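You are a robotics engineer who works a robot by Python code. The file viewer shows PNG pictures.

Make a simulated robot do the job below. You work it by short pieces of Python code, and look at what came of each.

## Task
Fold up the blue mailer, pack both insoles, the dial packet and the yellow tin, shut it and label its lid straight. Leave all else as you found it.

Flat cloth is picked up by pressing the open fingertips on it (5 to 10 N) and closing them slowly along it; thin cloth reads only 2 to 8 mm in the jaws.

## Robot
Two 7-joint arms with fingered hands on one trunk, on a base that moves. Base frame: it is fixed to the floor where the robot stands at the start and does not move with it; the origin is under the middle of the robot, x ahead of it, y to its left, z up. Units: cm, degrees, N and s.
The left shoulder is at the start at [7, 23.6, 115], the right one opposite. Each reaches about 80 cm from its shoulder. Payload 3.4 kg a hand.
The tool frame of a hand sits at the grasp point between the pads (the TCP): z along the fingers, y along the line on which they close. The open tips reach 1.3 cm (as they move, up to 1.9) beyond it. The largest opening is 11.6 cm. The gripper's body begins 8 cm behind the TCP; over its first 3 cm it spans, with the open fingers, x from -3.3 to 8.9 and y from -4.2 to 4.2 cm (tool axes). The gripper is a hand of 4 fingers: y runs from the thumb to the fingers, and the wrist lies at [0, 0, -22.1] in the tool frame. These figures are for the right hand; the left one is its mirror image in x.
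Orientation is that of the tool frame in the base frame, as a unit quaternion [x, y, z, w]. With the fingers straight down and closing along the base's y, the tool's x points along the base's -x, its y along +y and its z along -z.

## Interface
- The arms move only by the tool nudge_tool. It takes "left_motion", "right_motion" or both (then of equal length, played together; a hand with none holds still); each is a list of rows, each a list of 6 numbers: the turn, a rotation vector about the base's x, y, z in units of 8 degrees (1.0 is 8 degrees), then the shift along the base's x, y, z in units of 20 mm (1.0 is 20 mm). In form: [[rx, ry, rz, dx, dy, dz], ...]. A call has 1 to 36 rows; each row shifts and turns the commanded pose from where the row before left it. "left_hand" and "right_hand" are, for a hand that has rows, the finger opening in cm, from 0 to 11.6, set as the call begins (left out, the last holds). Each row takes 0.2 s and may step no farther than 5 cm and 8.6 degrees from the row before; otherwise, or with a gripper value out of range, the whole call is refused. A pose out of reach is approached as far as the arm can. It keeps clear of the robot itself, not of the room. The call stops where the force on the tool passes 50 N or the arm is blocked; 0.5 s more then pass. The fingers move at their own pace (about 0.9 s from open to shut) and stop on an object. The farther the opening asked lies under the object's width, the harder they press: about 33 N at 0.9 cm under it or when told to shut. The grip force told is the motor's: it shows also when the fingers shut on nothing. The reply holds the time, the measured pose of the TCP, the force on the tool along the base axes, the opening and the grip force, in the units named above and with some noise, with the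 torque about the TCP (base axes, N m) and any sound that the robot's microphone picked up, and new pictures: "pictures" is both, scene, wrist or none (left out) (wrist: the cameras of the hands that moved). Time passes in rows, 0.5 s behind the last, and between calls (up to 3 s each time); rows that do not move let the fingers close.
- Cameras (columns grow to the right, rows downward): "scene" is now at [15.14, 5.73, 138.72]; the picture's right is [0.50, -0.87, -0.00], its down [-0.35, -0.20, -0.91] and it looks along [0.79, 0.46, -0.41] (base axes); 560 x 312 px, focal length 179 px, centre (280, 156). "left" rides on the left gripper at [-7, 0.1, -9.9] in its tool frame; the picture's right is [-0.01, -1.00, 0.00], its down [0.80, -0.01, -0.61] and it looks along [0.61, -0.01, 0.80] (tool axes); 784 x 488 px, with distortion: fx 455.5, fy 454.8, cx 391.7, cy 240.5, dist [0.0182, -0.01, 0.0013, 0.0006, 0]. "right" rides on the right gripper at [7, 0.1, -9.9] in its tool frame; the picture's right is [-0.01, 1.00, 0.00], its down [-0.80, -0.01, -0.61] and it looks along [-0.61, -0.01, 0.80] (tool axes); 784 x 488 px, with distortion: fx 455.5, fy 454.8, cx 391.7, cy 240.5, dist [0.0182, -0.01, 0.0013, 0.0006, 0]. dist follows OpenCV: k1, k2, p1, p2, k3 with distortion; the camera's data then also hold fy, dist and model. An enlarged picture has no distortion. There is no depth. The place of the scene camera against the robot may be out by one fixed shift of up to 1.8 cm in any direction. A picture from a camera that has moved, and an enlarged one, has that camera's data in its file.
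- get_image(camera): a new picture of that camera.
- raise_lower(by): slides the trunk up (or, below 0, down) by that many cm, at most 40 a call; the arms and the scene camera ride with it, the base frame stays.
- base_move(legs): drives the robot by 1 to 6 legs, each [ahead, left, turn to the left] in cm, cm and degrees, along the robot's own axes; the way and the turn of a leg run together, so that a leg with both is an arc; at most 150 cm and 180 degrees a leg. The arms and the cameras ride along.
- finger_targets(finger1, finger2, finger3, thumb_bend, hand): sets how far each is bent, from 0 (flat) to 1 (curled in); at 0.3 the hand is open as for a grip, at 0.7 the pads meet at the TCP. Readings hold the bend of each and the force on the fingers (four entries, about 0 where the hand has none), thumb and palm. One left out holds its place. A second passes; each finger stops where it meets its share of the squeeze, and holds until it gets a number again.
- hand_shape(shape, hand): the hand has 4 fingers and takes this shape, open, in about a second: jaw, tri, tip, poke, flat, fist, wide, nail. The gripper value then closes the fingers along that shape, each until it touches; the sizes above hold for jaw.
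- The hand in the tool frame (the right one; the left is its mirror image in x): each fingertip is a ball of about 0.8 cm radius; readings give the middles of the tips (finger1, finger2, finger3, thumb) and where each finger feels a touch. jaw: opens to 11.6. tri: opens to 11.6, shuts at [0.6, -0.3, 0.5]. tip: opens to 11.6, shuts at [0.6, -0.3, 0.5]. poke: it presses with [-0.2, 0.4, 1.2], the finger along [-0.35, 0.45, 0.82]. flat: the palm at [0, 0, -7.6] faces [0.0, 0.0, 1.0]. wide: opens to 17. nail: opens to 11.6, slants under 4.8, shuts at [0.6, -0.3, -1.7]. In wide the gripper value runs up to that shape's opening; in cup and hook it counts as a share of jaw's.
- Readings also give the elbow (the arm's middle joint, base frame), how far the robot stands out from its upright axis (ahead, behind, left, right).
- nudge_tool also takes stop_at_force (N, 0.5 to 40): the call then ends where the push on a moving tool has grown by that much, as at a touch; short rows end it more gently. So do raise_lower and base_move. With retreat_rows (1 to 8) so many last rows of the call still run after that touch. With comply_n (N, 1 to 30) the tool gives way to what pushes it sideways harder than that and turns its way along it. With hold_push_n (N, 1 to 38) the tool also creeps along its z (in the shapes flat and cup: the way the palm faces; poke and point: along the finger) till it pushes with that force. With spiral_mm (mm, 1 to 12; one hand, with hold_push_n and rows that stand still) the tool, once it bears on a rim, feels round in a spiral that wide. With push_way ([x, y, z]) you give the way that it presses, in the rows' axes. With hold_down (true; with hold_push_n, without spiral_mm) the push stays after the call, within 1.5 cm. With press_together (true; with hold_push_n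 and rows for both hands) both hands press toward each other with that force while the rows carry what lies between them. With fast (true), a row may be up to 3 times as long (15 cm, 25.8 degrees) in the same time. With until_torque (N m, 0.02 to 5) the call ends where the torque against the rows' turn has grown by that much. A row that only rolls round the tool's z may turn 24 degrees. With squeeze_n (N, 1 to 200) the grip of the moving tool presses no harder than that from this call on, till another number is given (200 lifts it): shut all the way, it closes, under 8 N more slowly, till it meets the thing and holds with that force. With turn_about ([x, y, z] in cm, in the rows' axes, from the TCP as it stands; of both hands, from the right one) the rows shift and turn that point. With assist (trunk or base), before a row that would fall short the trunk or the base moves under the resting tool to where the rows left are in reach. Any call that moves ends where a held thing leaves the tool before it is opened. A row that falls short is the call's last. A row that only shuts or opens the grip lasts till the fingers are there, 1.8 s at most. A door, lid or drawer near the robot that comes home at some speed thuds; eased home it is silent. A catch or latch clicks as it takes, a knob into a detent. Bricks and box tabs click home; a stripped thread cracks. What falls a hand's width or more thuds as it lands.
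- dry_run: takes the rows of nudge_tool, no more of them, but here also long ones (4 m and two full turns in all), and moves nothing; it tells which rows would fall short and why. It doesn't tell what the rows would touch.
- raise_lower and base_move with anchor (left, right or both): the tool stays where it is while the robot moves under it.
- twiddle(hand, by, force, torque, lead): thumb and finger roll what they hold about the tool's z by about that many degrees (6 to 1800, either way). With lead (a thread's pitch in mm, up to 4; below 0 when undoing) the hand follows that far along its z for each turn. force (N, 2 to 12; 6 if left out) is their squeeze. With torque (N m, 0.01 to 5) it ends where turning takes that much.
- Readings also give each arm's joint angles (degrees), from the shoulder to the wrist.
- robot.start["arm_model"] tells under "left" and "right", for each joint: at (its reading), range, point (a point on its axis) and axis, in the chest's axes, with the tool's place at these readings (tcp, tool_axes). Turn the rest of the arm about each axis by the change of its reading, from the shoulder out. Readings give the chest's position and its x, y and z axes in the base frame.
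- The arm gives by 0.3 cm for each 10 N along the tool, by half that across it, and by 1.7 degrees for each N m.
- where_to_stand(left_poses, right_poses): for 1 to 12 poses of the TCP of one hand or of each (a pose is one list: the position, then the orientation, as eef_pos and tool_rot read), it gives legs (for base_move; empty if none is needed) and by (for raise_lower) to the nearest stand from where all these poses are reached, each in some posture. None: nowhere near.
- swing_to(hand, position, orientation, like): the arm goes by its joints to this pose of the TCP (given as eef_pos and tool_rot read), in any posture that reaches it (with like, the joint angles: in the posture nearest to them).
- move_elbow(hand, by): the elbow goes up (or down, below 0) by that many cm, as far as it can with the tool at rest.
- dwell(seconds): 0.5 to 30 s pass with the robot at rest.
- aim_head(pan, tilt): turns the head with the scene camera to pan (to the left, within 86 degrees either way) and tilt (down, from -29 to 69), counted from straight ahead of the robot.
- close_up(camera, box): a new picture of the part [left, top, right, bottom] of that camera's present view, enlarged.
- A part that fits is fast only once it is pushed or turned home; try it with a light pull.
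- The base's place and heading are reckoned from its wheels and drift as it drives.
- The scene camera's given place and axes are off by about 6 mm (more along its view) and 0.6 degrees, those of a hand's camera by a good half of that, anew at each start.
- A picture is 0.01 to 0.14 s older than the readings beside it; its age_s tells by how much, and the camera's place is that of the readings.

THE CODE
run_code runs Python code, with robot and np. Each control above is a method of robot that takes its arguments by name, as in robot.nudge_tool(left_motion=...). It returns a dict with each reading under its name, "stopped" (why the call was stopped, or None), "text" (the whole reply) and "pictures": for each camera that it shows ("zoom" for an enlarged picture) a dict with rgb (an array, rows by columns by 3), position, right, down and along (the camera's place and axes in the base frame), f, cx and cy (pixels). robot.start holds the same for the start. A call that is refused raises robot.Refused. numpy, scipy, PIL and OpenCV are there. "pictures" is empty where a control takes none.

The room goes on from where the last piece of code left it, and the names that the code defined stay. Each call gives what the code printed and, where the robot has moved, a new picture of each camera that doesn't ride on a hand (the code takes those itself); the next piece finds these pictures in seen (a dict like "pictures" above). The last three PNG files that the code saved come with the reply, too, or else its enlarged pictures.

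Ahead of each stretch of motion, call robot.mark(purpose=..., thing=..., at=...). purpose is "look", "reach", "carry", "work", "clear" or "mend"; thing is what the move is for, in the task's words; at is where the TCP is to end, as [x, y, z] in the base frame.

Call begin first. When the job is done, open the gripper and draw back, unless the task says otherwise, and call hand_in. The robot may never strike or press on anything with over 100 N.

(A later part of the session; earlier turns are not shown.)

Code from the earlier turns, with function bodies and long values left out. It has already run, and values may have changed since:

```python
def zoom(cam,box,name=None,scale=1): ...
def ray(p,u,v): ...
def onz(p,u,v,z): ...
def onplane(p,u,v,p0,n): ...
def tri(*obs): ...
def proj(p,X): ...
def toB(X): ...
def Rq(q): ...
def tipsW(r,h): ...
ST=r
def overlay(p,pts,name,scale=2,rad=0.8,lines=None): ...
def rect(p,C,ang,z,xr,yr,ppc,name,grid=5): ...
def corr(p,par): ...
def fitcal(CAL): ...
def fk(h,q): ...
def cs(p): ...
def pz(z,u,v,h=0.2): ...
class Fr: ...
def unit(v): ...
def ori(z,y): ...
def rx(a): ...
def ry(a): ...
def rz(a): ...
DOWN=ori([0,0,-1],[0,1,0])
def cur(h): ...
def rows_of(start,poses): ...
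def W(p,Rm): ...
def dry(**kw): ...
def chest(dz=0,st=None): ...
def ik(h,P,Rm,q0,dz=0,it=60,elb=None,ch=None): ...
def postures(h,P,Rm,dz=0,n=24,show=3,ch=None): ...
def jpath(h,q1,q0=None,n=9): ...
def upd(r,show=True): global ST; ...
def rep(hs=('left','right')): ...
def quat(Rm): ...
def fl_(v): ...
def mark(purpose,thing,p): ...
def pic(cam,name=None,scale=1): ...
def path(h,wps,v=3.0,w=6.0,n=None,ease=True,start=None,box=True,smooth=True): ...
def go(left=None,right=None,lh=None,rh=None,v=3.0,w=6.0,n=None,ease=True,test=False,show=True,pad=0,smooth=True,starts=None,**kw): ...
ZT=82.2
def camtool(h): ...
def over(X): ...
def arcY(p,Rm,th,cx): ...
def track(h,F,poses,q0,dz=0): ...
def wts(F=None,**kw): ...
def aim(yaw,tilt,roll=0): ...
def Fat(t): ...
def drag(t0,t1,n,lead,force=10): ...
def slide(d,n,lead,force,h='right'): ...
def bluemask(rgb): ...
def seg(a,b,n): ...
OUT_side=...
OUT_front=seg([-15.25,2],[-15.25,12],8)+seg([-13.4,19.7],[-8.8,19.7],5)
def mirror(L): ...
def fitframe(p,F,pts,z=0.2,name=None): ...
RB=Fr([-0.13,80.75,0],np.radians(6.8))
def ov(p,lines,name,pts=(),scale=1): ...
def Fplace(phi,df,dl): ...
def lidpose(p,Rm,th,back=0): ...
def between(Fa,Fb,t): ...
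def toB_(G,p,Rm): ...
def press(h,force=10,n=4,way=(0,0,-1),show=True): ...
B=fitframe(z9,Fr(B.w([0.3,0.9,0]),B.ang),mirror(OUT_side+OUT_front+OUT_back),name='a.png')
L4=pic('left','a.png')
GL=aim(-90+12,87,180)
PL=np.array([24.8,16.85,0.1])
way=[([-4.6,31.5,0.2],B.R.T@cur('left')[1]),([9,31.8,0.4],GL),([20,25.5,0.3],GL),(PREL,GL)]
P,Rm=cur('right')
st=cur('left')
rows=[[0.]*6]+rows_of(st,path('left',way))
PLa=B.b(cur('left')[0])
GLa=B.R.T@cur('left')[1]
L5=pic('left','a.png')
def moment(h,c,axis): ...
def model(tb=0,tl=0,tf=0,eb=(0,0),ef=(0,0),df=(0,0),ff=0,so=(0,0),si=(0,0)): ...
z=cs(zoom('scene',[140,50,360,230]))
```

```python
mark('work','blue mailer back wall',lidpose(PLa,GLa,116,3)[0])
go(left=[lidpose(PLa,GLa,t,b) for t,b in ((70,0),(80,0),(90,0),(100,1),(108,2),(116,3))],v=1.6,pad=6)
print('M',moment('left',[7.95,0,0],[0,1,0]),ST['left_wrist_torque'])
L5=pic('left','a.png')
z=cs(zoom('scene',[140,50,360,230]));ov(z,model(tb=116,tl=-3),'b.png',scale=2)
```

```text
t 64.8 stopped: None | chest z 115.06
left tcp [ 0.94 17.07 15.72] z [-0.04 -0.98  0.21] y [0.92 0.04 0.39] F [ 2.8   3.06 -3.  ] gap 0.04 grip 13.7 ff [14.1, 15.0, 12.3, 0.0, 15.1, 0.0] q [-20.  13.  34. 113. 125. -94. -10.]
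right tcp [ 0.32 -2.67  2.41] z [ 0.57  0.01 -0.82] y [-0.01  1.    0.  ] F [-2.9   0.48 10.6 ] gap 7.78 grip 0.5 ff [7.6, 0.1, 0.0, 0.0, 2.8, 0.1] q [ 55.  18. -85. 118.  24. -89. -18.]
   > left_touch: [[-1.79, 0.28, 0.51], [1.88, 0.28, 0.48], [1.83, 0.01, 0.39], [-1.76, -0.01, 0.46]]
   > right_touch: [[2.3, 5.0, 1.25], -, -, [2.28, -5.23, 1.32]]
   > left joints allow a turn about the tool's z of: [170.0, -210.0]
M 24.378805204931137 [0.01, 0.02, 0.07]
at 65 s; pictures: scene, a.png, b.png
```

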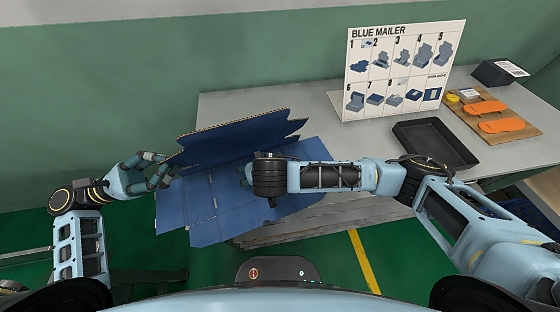

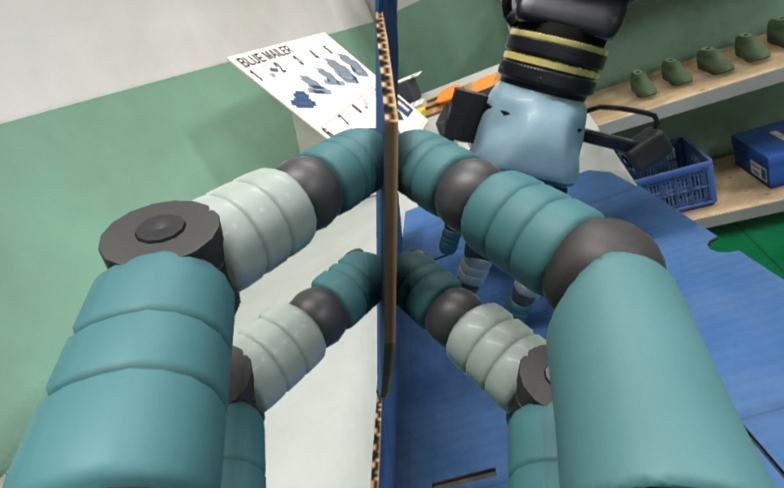

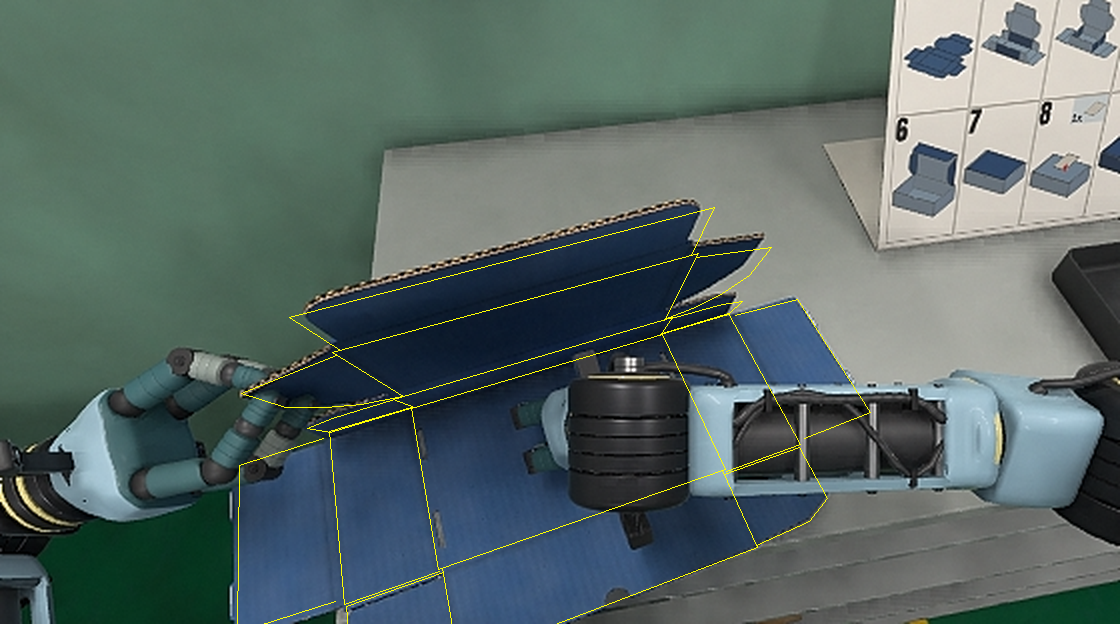

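```python
mark('work','blue mailer back wall',lidpose(PLa,GLa,91,0)[0])
go(left=[lidpose(PLa,GLa,t,b) for t,b in ((103,1.5),(91,0))],v=1.6,show=False)
upd(robot.dwell(seconds=2.0))
print('M',moment('left',[7.95,0,0],[0,1,0]),ST['left_wrist_torque'])
z=cs(zoom('scene',[140,50,360,230]));ov(z,model(tb=91),'b.png',scale=2)
```

```text
t 68.7 stopped: None | chest z 115.06
left tcp [ 7.7  16.86 16.76] z [ 0.04 -0.98  0.21] y [1.   0.04 0.01] F [ 1.14  2.45 -2.3 ] gap 0.04 grip 13.7 ff [15.8, 12.8, 12.3, 0.1, 15.4, 0.0] q [-12.  21.  29. 105. 126. -85.  12.]
right tcp [ 0.54 -2.73  2.54] z [ 0.57  0.   -0.82] y [-0.01  1.    0.  ] F [ 0.07 -1.83  9.3 ] gap 7.84 grip 0.6 ff [7.1, 0.0, 0.0, 0.0, 2.3, 0.1] q [ 55.  18. -85. 118.  23. -89. -17.]
   > left_touch: [[-1.89, 0.33, 0.44], [1.92, 0.24, 0.42], [1.89, -0.02, 0.39], [-1.9, 0.0, 0.41]]
   > right_touch: [[2.35, 4.87, 1.35], -, -, [2.3, -5.36, 1.32]]
M 22.32019413573027 [-0.16, -0.04, 0.01]
at 69 s; pictures: scene, b.png
```

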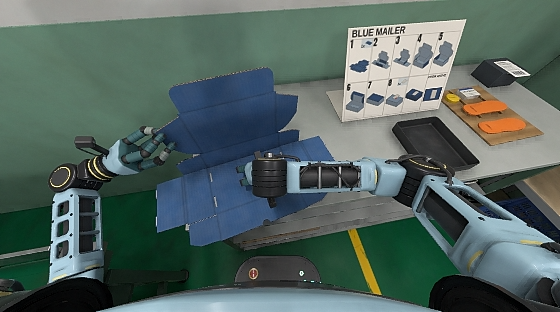

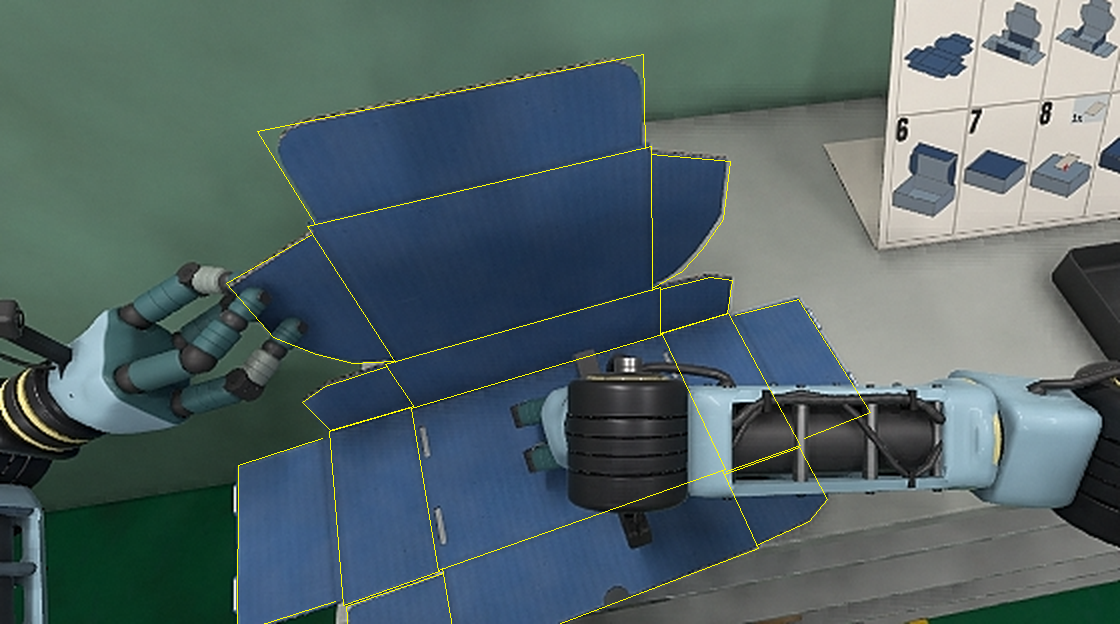

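```python
mark('clear','blue mailer lid',B.b(cur('left')[0]))
upd(robot.nudge_tool(left_motion=[[0.]*6]*4,left_hand=4.0))
print('M',moment('left',[7.95,0,0],[0,1,0]),ST['left_wrist_torque'])
L5=pic('left','a.png')
z=cs(zoom('scene',[140,50,360,230]));ov(z,model(tb=85),'b.png',scale=2)
```

```text
t 71.4 stopped: None | chest z 114.89
left tcp [ 7.7  17.01 16.85] z [ 0.04 -0.98  0.2 ] y [1.   0.04 0.01] F [0.5  0.31 0.  ] gap 3.9 grip 0.0 ff [0.9, 0.0, 0.0, 0.0, 0.0, 0.0] q [-12.  21.  29. 105. 126. -86.  12.]
right tcp [ 0.51 -2.74  2.53] z [ 0.57  0.   -0.82] y [-0.01  1.    0.  ] F [ 0.48 -1.03  8.5 ] gap 7.81 grip 0.1 ff [6.7, 0.0, 0.0, 0.0, 2.7, 0.0] q [ 55.  18. -85. 118.  23. -89. -17.]
   > left_touch: [[-1.86, 2.07, 0.53], -, -, -]
   > right_touch: [[2.28, 4.9, 1.16], -, -, [2.36, -5.3, 1.32]]
   > left joints allow a turn about the tool's z of: [190.0, -180.0]
M 11.035186584568319 [-0.02, 0.02, 0.0]
at 71 s; pictures: scene, a.png, b.png
```

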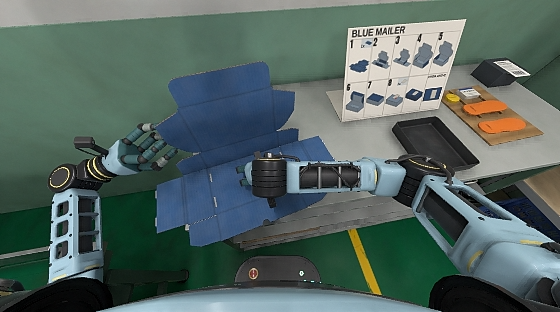

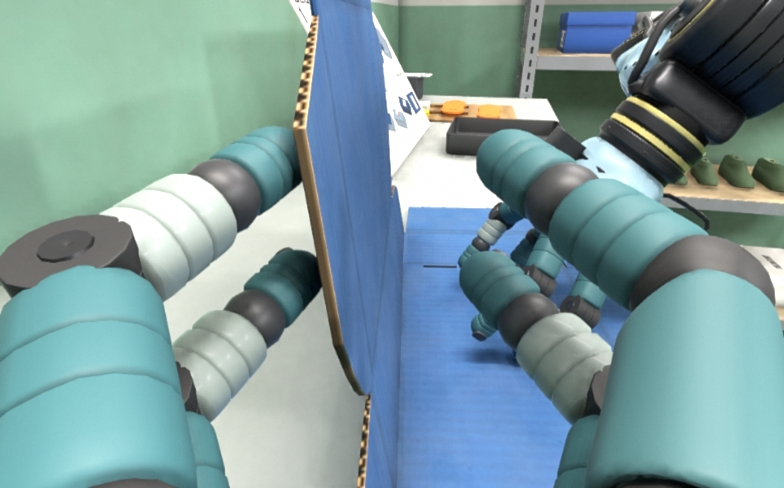

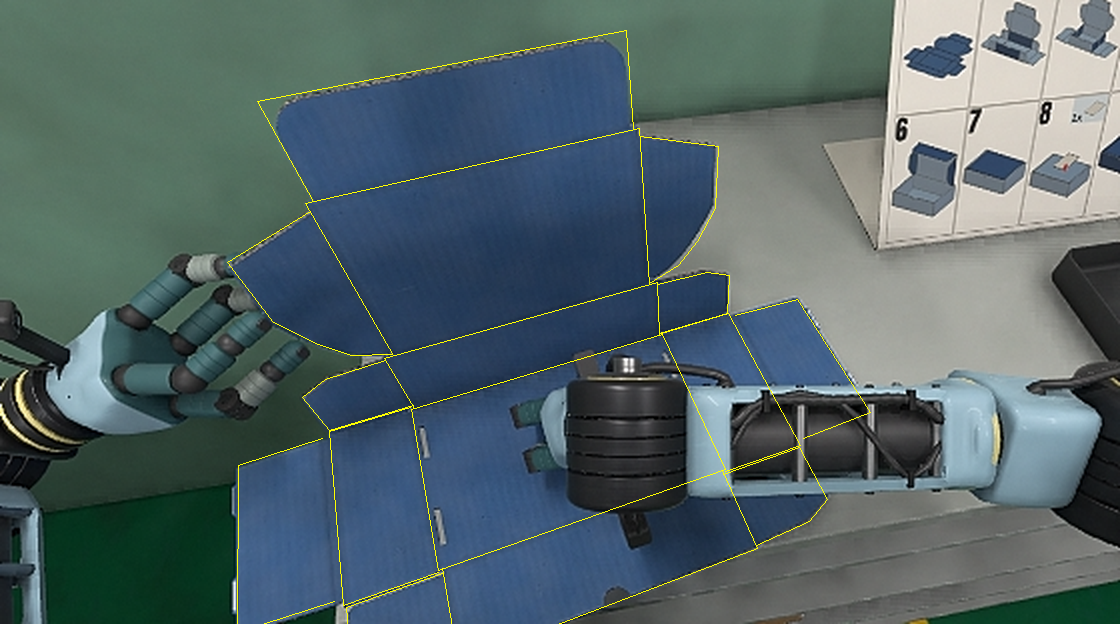

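```python
for k in range(4):
    upd(robot.dwell(seconds=1.5),False)
    print(ST['clock'],ST['left_finger forces'],np.array(ST['left_force'])@B.R,np.array(ST['left_wrist_torque'])@B.R,'R',np.array(ST['right_force'])@B.R)
zz=zoom('left',[260,200,500,488],'a.png')
```

```text
72.9 [0.5, 0.0, 0.0, 0.0, 0.1, 0.0] [ 1.12  0.44 -0.7 ] [0.03 0.02 0.  ] R [ 0.53 -0.5   8.5 ]
74.4 [0.7, 0.0, 0.0, 0.0, 0.0, 0.0] [ 0.35 -0.41 -0.4 ] [-0.   -0.02  0.02] R [-0.5 -1.2  9.9]
75.9 [0.7, 0.0, 0.0, 0.0, 0.1, 0.0] [0.94 0.08 0.2 ] [0.   0.02 0.01] R [ 0.4  -0.32  8.3 ]
77.4 [0.5, 0.0, 0.0, 0.1, 0.0, 0.1] [0.63 0.13 0.  ] [ 0.03  0.03 -0.02] R [ 0.12 -1.3   9.9 ]
at 77 s; pictures: scene, a.png
```

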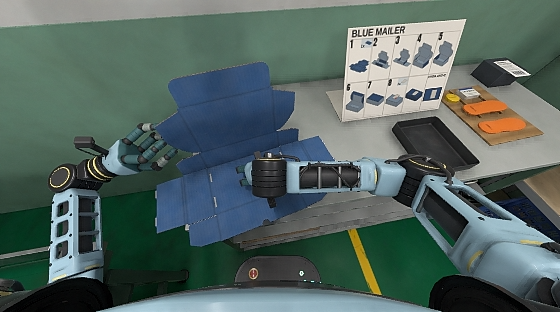

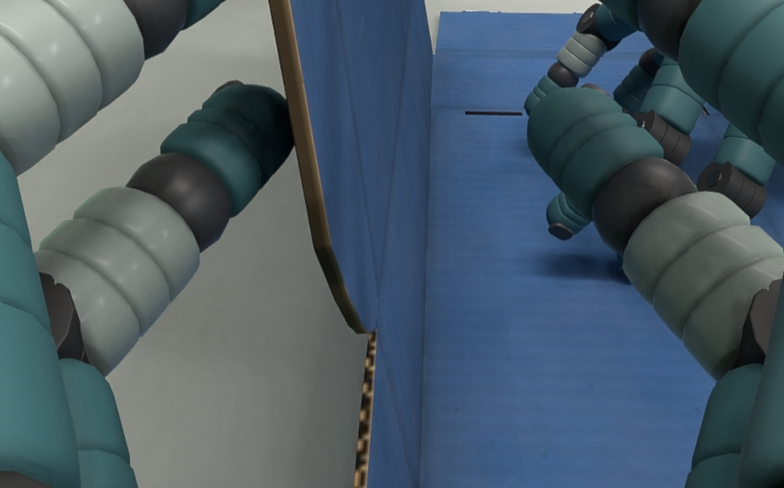

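```python
def rpose(heading,tilt):
    """closing line level; the camera side of the right hand is the lower one"""
    return rz(heading)@ry(-tilt)@DOWN
HS=rpose(90,15)
tipoff=HS@np.array([1.9,0,0.45]);PS=np.array([0,-25.3,1.15])-tipoff;print(PS)
way=[([-1.5,-5,5.5],rpose(15,33)),([-1.5,-17,6],rpose(60,22)),(PS+[0,0,1.5],rpose(88,15)),(PS,HS)]
go(right=way,test=True)
print(dry(left=[W(*lidpose(PLa,GLa,t,0)) for t in (110,130,145,160)])['text'])
```

```text
[  0.   -23.58   2.08]
19 rows; every row is in reach
right fingertips at the last pose, as now bent (base frame): [[45.2, 68.6, 83.0], [43.5, 71.9, 83.8], [51.7, 76.1, 83.9], [53.4, 72.9, 82.9]]
every row is in reach
left fingertips at the last pose, as now bent (base frame): [[22.4, 104.4, 91.3], [25.9, 105.3, 90.0], [24.3, 104.2, 84.9], [20.9, 103.2, 86.0]]
at 77 s; pictures: scene
```

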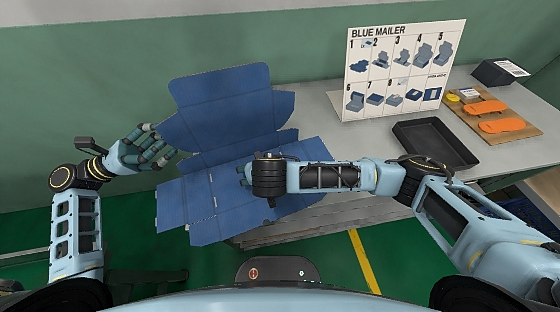

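```python
PLb=PLa.copy();PLb[1]=16.2
mark('reach','blue mailer lid',lidpose(PLb,GLa,88)[0])
go(left=[lidpose(PLb,GLa,88)],n=2,show=False)
go(left=[lidpose(PLb,GLa,88)],lh=0,n=1,pad=3,squeeze_n=22,show=False);print(ST['left_finger forces'],ST['left_finger_gap'])
mark('reach','blue mailer side panel',PS)
rows=rows_of(cur('right'),path('right',way,v=3.2,w=7))
upd(robot.nudge_tool(right_motion=rows,right_hand=11.6),False)
press('right',16)
z=cs(zoom('scene',[140,50,380,250]));ov(z,model(tb=88),'b.png',scale=2)
```

```text
[0.2, 0.4, 0.0, 0.0, 0.0, 0.1] 1.94
t 85.8 stopped: None | chest z 114.76
left tcp [ 8.48 15.93 16.9 ] z [ 0.06 -0.98  0.21] y [ 1.    0.05 -0.04] F [-0.23 -0.44  1.6 ] gap 0.81 grip 22.2 ff [14.4, 12.1, 14.5, 0.0, 12.3, 0.0] q [-11.  22.  28. 105. 125. -83.  16.]
right tcp [ -0.12 -23.48   1.53] z [ 0.02  0.25 -0.97] y [-1.    0.   -0.02] F [-3.64 -1.62 13.8 ] gap 11.51 grip 0.0 ff [3.2, 0.0, 0.0, 0.0, 11.0, 0.0] q [  70.   45.  -81.   96.   88.  -78. -152.]
   > left_touch: [[-1.93, 1.23, 0.19], [1.74, 0.23, 0.11], [2.01, -0.06, 0.02], [-1.79, 0.78, -0.08]]
   > right_touch: [[2.1, 7.03, 1.01], -, -, [2.27, -7.07, 1.02]]
   > right joints allow a turn about the tool's z of: [320.0, -20.0]
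at 86 s; pictures: scene, b.png
```

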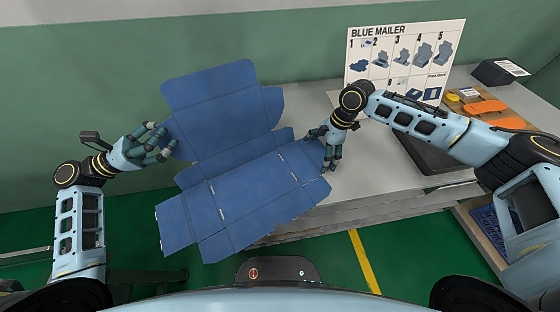

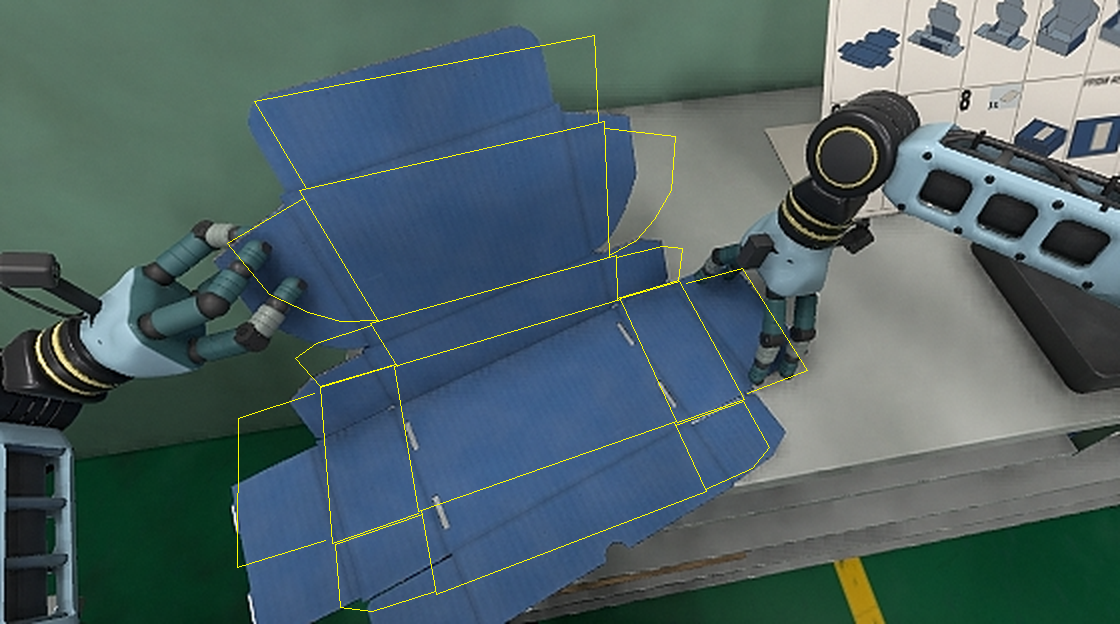

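```python
Bprev=B
z=cs(zoom('scene',[140,60,380,290]))
def pB(z,u,v,h=0.2,s=2): return B.b(onz(z,u/s,v/s,ZT+h))
z=cs(zoom('scene',[150,130,350,270],'a.png',2))
zr=cs(zoom('scene',[280,115,360,185],'b.png',2))
R3=pic('right','c.png')
print(B.b(tipsW(ST,'right')))
```

```text
[[ -6.8  -25.23   0.52]
 [ -6.74 -21.49   1.5 ]
 [  6.44 -21.52   1.62]
 [  6.61 -25.21   0.83]]
at 86 s; pictures: a.png, b.png, c.png
```

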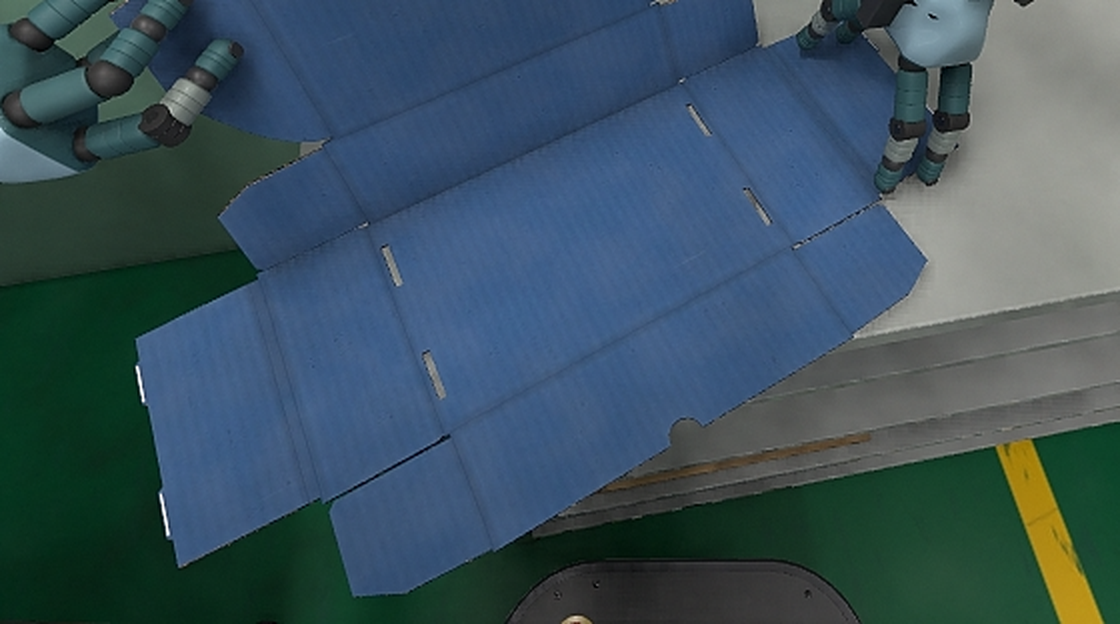

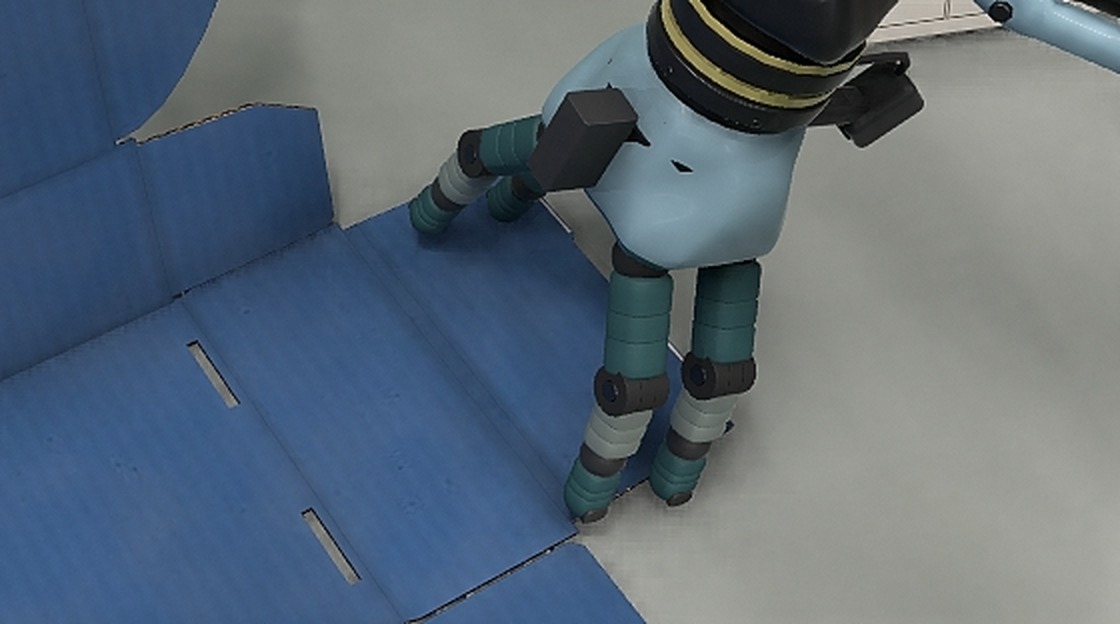

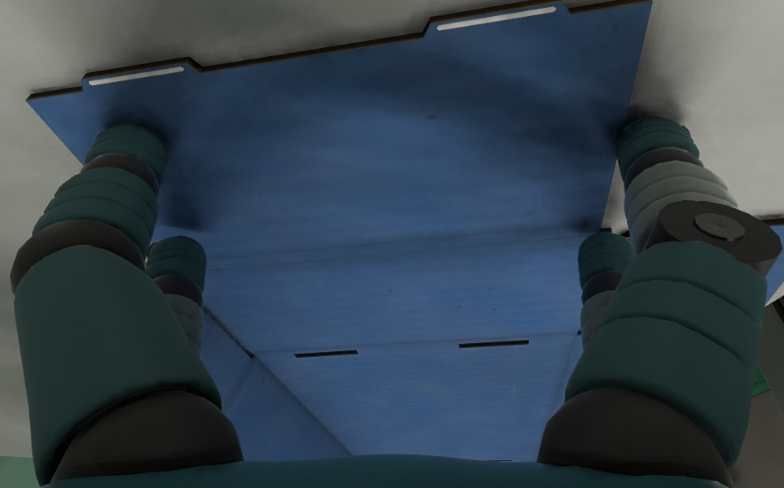

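```python
a=pB(z,443,437);b=pB(z,794,246);c=pB(z,367,223);d=pB(z,682,80)
print(a,b,c,d)
dd=(a-b)+(c-d)
G=Fr(B.w(((a+b+c+d)/4)*[1,1,0]),B.ang+np.arctan2(dd[1],dd[0])-np.pi/2)
B=fitframe(z,G,mirror(OUT_front)+OUT_side)
print([ (n,over(B.w(p))) for n,p in (('FL',[-8,12.5,0]),('FR',[-8,-12.5,0]),('BL',[8,12.5,0]))], RB.b(B.o))
zb=cs(zoom('scene',[140,50,380,270]))
ov(zb,model(tb=72),'a.png',scale=2)
L6=pic('left');ov(L6,model(tb=72),'b.png',tipsW(ST,'left'))
rep();print(B.b(tipsW(ST,'left')))
```

```text
[-12.53  10.88   0.2 ] [ -8.52 -13.97   0.2 ] [ 3.43 13.21  0.2 ] [  7.43 -11.6    0.2 ]
shift [-0.04  0.07  0.19] median px 0.53 | in B0 [-10.87  11.66   0.  ] 29.31
[('FL', (1.6, -10.3)), ('FR', (-6.9, -33.8)), ('BL', (-13.5, -4.9))] [36.75  6.74 82.2 ]
t 85.8 stopped: None | chest z 114.76
left tcp [13.56 14.21 16.9 ] z [-0.1  -0.97  0.21] y [ 0.99 -0.12 -0.04] F [-0.3 -0.4  1.6] gap 0.81 grip 22.2 ff [14.4, 12.1, 14.5, 0.0, 12.3, 0.0] q [-11.  22.  28. 105. 125. -83.  16.]
right tcp [ -1.33 -23.27   1.53] z [ 0.06  0.25 -0.97] y [-0.99  0.17 -0.02] F [-3.85 -1.   13.8 ] gap 11.51 grip 0.0 ff [3.2, 0.0, 0.0, 0.0, 11.0, 0.0] q [  70.   45.  -81.   96.   88.  -78. -152.]
   > left_touch: [[-1.93, 1.23, 0.19], [1.74, 0.23, 0.11], [2.01, -0.06, 0.02], [-1.79, 0.78, -0.08]]
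   > right_touch: [[2.1, 7.03, 1.01], -, -, [2.27, -7.07, 1.02]]
   > right joints allow a turn about the tool's z of: [320.0, -20.0]
[[15.31 14.25 18.71]
 [14.21 13.74 14.95]
 [12.8  13.81 15.12]
 [13.88 14.59 18.72]]
at 86 s; pictures: a.png, b.png
```

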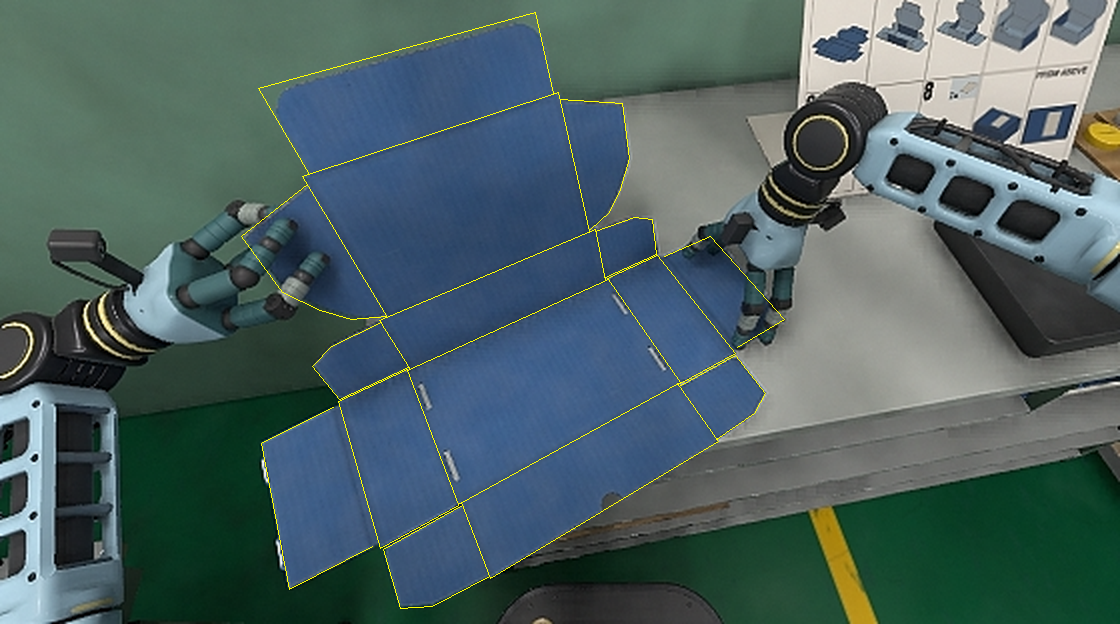

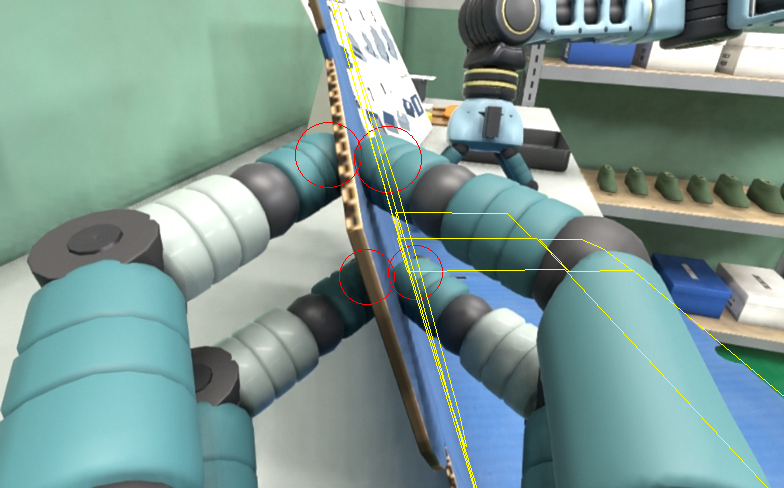

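```python
PS=np.array([0,-23.5,1.85])
mark('mend','blue mailer side panel',PS)
go(right=[([-1.0,-23.3,2.5],rpose(83,15)),(PS+[0,0,0.45],rpose(89,15)),(PS,HS)],rh=11.2,n=4,show=False)
press('right',16)
z=cs(zoom('scene',[150,130,350,270]))
B=fitframe(z,B,mirror(OUT_front)+OUT_side)
R3=pic('right','c.png')
tl_=B.b(tipsW(ST,'left'));mid=tl_.mean(0);r_=np.hypot(mid[0]-7.95,mid[2]-0.15);th0=np.degrees(np.arctan2(mid[2]-0.15,mid[0]-7.95));print(mid,r_,th0)
GL2=aim(-90+14,90,180);PL2=np.array([7.95+r_,mid[1],0.15])-GL2[:,2]*0.45
arc=[lidpose(PL2,GL2,t) for t in (80,95,110,125,140,150,160)]
go(left=arc,v=1.8,test=True)
```

```text
t 88.3 stopped: None | chest z 114.76
left tcp [13.59 14.25 16.9 ] z [-0.1  -0.97  0.21] y [ 0.99 -0.11 -0.05] F [ 0.32 -0.24  1.  ] gap 0.81 grip 22.3 ff [15.1, 12.3, 15.2, 0.0, 12.7, 0.0] q [-11.  22.  28. 105. 125. -83.  16.]
right tcp [  0.04 -23.61   1.92] z [-0.    0.26 -0.97] y [-1. -0.  0.] F [-1.98 -0.65 16.1 ] gap 11.15 grip 0.6 ff [5.6, 0.0, 0.1, 0.0, 10.0, 0.0] q [  71.   40.  -80.   88.   90.  -83. -164.]
   > left_touch: [[-2.01, 1.27, 0.23], [1.69, 0.2, 0.12], [1.99, -0.13, 0.02], [-1.63, 0.77, -0.12]]
   > right_touch: [[2.34, 6.7, 1.25], -, -, [2.32, -6.67, 1.14]]
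   > right joints allow a turn about the tool's z of: [330.0, 0.0]
shift [-0.    0.01  0.14] median px 0.49 | in B0 [-10.87  11.66   0.  ] 29.45
[14.11 14.08 16.86] 17.814033306747415 69.76201248636106
19 rows; every row is in reach
left fingertips at the last pose, as now bent (base frame): [[18.8, 97.9, 90.5], [21.8, 99.2, 88.4], [21.5, 98.8, 87.2], [18.4, 97.8, 89.1]]
at 88 s; pictures: scene, c.png
```

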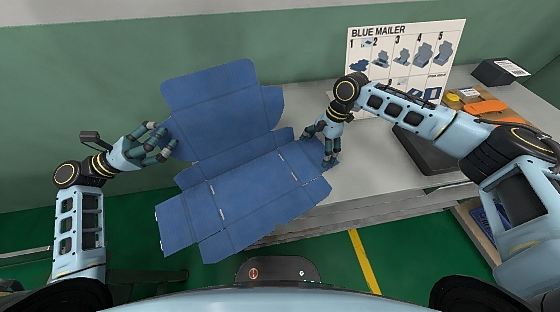

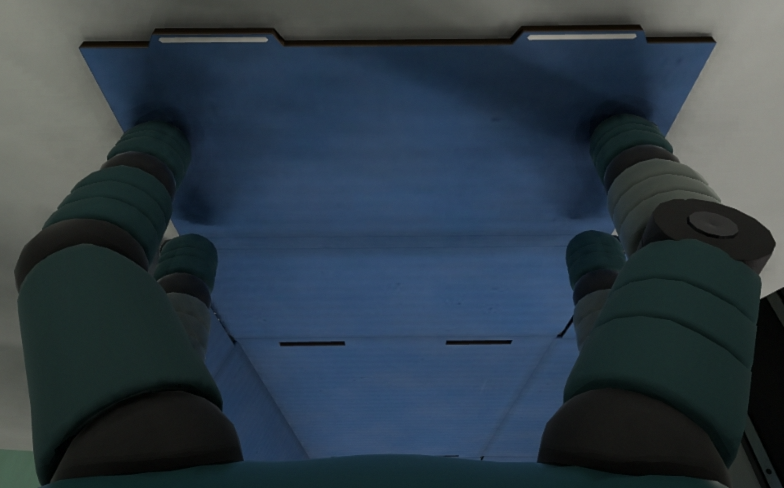

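```python
def lp(t,pitch=0):
    p,Rm=lidpose(PL2,GL2,t); c=p+Rm[:,2]*0.45
    Rn=Rm@rx(pitch); return c-Rn[:,2]*0.45,Rn
print(lp(160,12)[1][:,2],lp(160,-12)[1][:,2])
sg=1 if lp(160,12)[1][2,2]<lp(160,-12)[1][2,2] else -1
mark('work','blue mailer back wall',lp(150)[0])
go(left=[lp(t,sg*b) for t,b in ((80,0),(95,0),(110,0),(125,2),(138,6),(150,10))],v=1.8,pad=3)
z=cs(zoom('scene',[140,100,380,300]));ov(z,model(tb=150),'a.png',scale=2)
R3=pic('right');ov(R3,model(tb=150),'b.png')
L6=pic('left','c.png')
```

```text
[-0.29 -0.95 -0.11] [-0.15 -0.95  0.28]
t 92.4 stopped: None | chest z 114.81
left tcp [-7.5  14.46  9.4 ] z [-0.29 -0.96 -0.03] y [ 0.44 -0.16  0.88] F [-2.3  -0.91  7.3 ] gap 0.82 grip 21.7 ff [10.0, 22.1, 9.3, 0.0, 17.3, 0.0] q [-42.  -0.  31. 132. 108. -99. -58.]
right tcp [ -0.02 -23.5    1.75] z [-0.    0.26 -0.97] y [-1.    0.    0.01] F [-1.07  1.42 16.1 ] gap 11.19 grip 0.7 ff [6.7, 0.0, 0.0, 0.1, 9.2, 0.0] q [  71.   39.  -80.   87.   90.  -83. -164.]
   > left_touch: [[-1.87, 0.78, 0.21], [1.88, 0.76, 0.16], [1.94, 0.32, -0.08], [-1.9, 0.46, 0.08]]
   > right_touch: [[2.27, 6.85, 1.15], -, -, [2.2, -6.98, 1.14]]
   > left joints allow a turn about the tool's z of: [110.0, -250.0]
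at 93 s; pictures: scene, a.png, b.png, c.png
```

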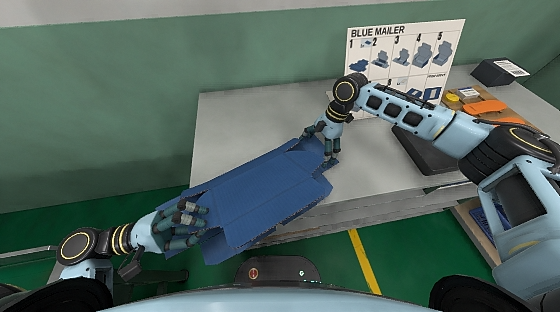

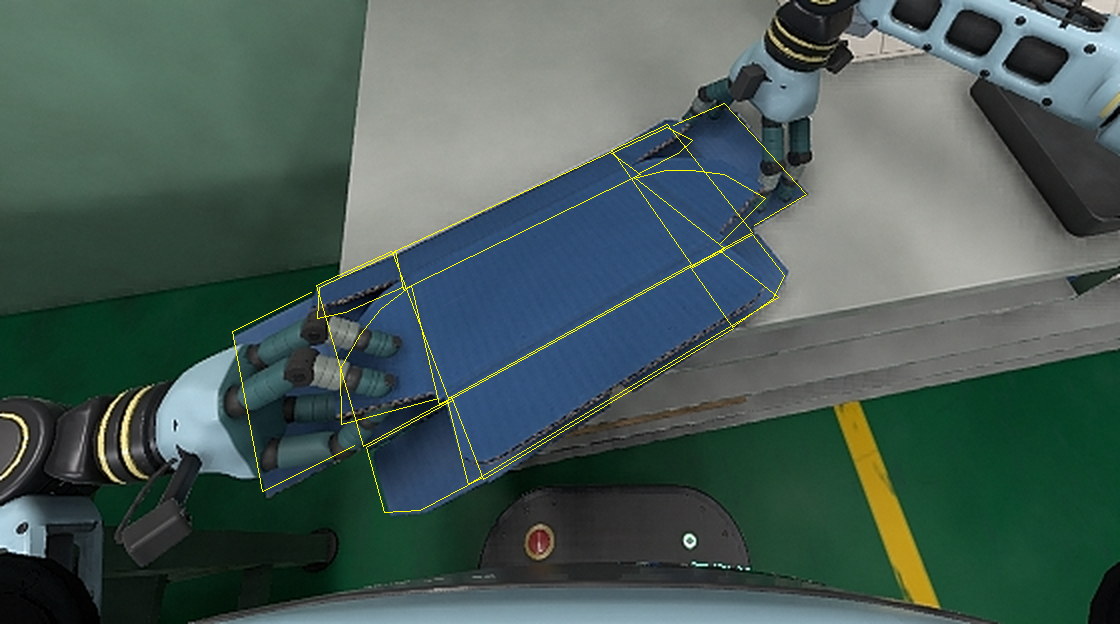

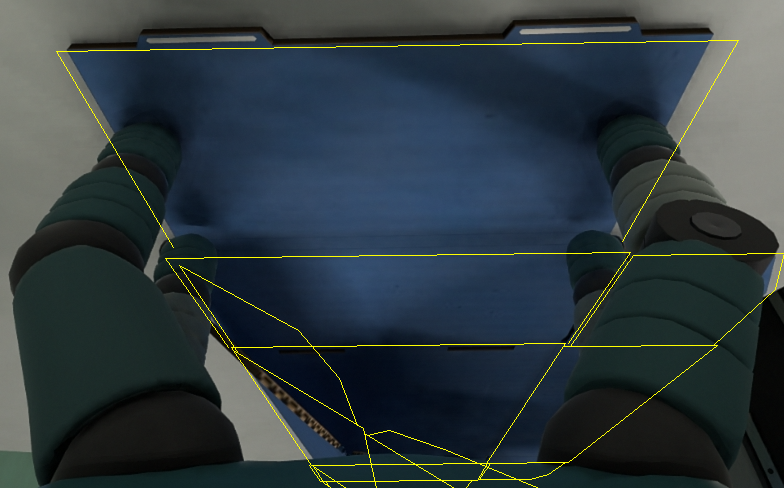

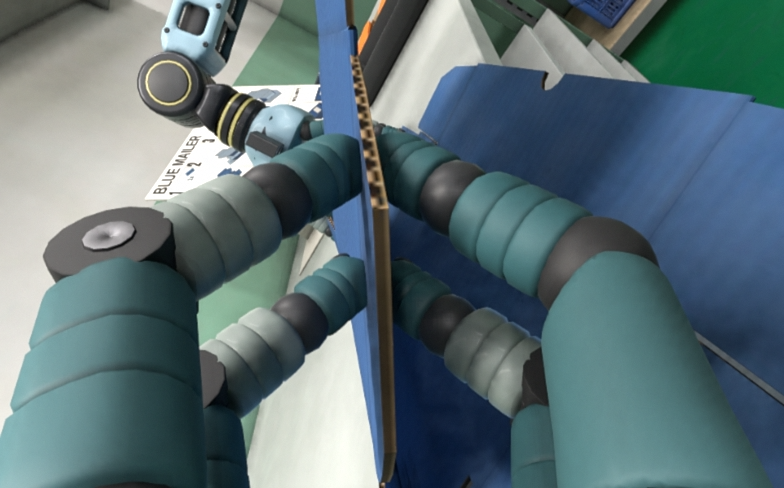

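```python
upd(robot.dwell(seconds=1.0));print('M',moment('left',[7.95,0,0],[0,1,0]))
za=cs(zoom('scene',[180,175,260,225]));ov(za,model(tb=140,tl=15),'a.png',scale=2)
zb=cs(zoom('scene',[265,125,345,175]));ov(zb,model(tb=140,tl=15),'b.png',scale=2)
zz=zoom('right',[150,260,520,488],'c.png')
```

```text
t 93.9 stopped: None | chest z 114.81
left tcp [-7.54 14.46  9.38] z [-0.29 -0.96 -0.03] y [ 0.44 -0.16  0.88] F [-2.72 -0.97  7.1 ] gap 0.82 grip 21.7 ff [10.6, 20.5, 9.9, 0.0, 16.6, 0.0] q [-42.  -0.  30. 132. 108. -99. -58.]
right tcp [ -0.02 -23.5    1.75] z [-0.    0.26 -0.97] y [-1.    0.    0.01] F [-0.69  1.76 15.7 ] gap 11.19 grip 0.8 ff [6.6, 0.0, 0.0, 0.0, 9.1, 0.0] q [  71.   39.  -80.   87.   90.  -83. -164.]
   > left_touch: [[-1.91, 0.79, 0.19], [1.9, 0.63, 0.16], [1.92, 0.33, -0.06], [-1.89, 0.52, 0.15]]
   > right_touch: [[2.31, 6.87, 1.15], -, -, [2.21, -7.03, 1.09]]
M 53.06611210238667
at 94 s; pictures: scene, a.png, b.png, c.png
```

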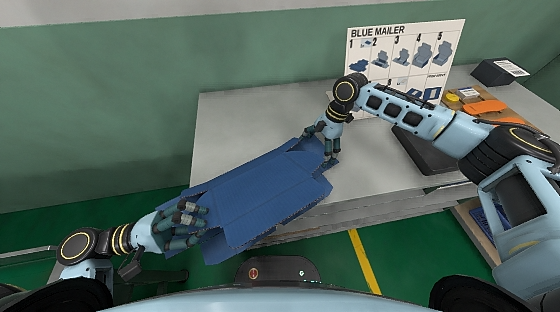

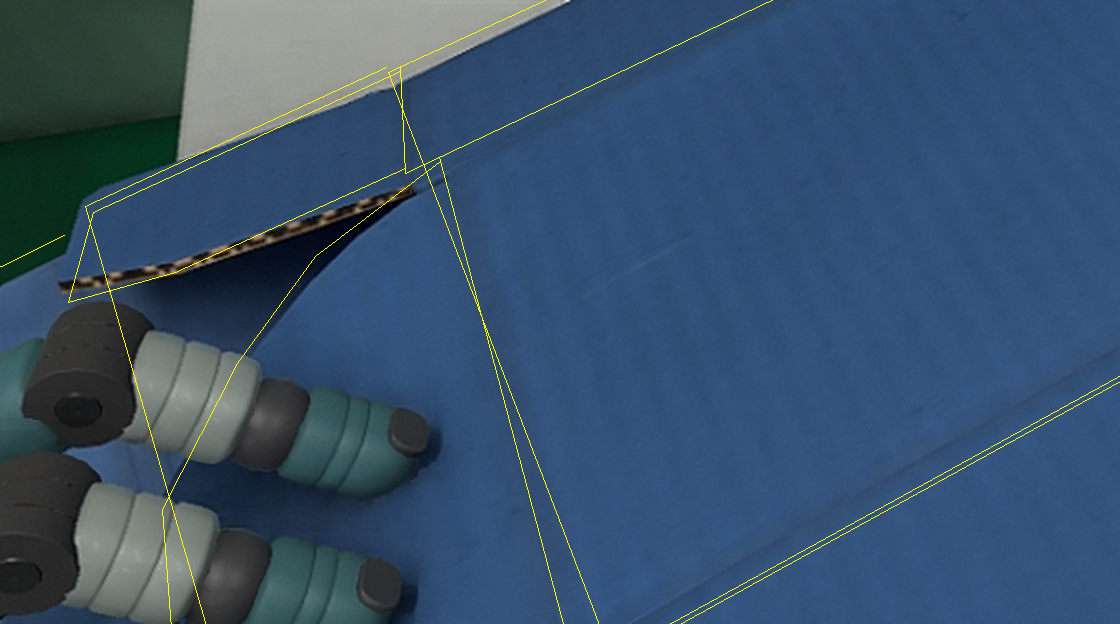

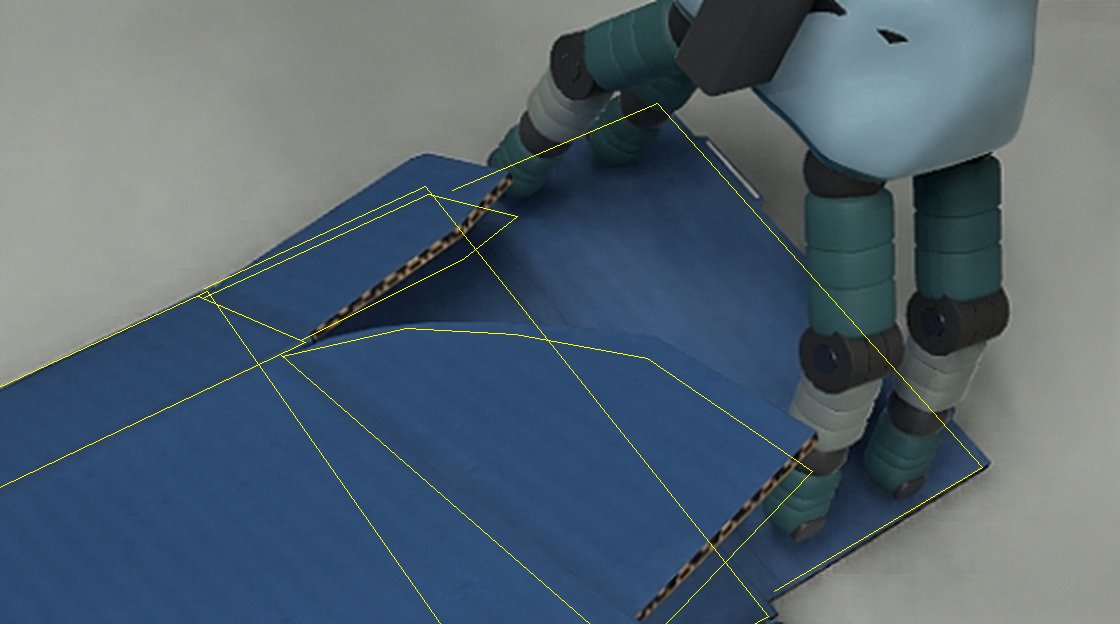

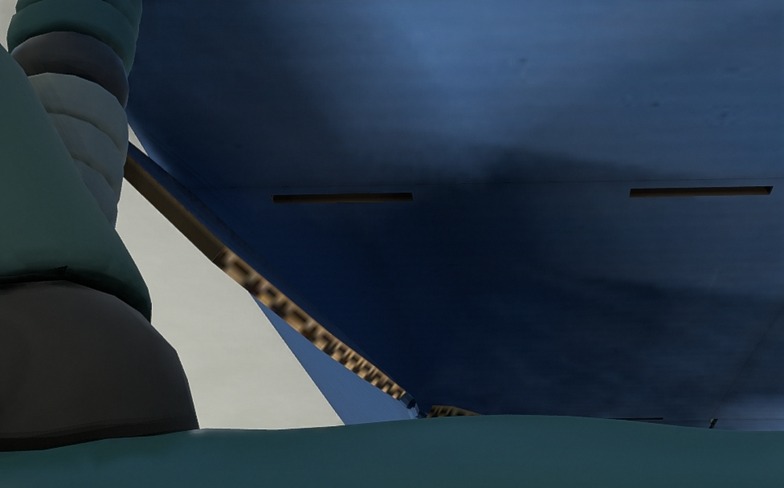

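```python
for k in range(2):
    upd(robot.dwell(seconds=1.5),False);print('M',moment('left',[7.95,0,0],[0,1,0]),ST['left_finger forces'])
mark('work','blue mailer back wall',lp(92)[0])
go(left=[lp(t,sg*b) for t,b in ((138,6),(125,2),(110,0),(92,0))],v=2.0,pad=6)
print('M',moment('left',[7.95,0,0],[0,1,0]))
z=cs(zoom('scene',[140,60,380,270]));ov(z,model(tb=92),'a.png',scale=2)
L6=pic('left','c.png')
```

```text
M 37.87159438595689 [11.0, 20.4, 10.2, 0.1, 16.9, 0.1]
M 43.641172105356006 [11.0, 20.5, 10.2, 0.0, 17.0, 0.0]
t 100.8 stopped: None | chest z 114.81
left tcp [ 7.43 14.68 17.81] z [-0.01 -0.97  0.25] y [ 1.   -0.    0.03] F [ 0.4 -0.8  9.5] gap 0.8 grip 21.8 ff [13.0, 16.2, 11.8, 0.0, 16.5, 0.0] q [-27.  13.  31. 122. 127. -76.   8.]
right tcp [  0.02 -23.51   1.74] z [-0.    0.26 -0.97] y [-1.    0.01  0.  ] F [-1.3   1.09 16.5 ] gap 11.2 grip 0.5 ff [6.5, 0.1, 0.0, 0.1, 9.5, 0.1] q [  71.   39.  -80.   87.   90.  -82. -164.]
   > left_touch: [[-1.91, 0.77, 0.21], [1.83, 0.71, 0.09], [1.88, 0.41, -0.04], [-1.86, 0.51, 0.07]]
   > right_touch: [[2.37, 6.95, 1.06], -, -, [2.32, -7.0, 1.15]]
   > left joints allow a turn about the tool's z of: [190.0, -190.0]
M -9.247492190114613
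at 101 s; pictures: scene, a.png, c.png
```

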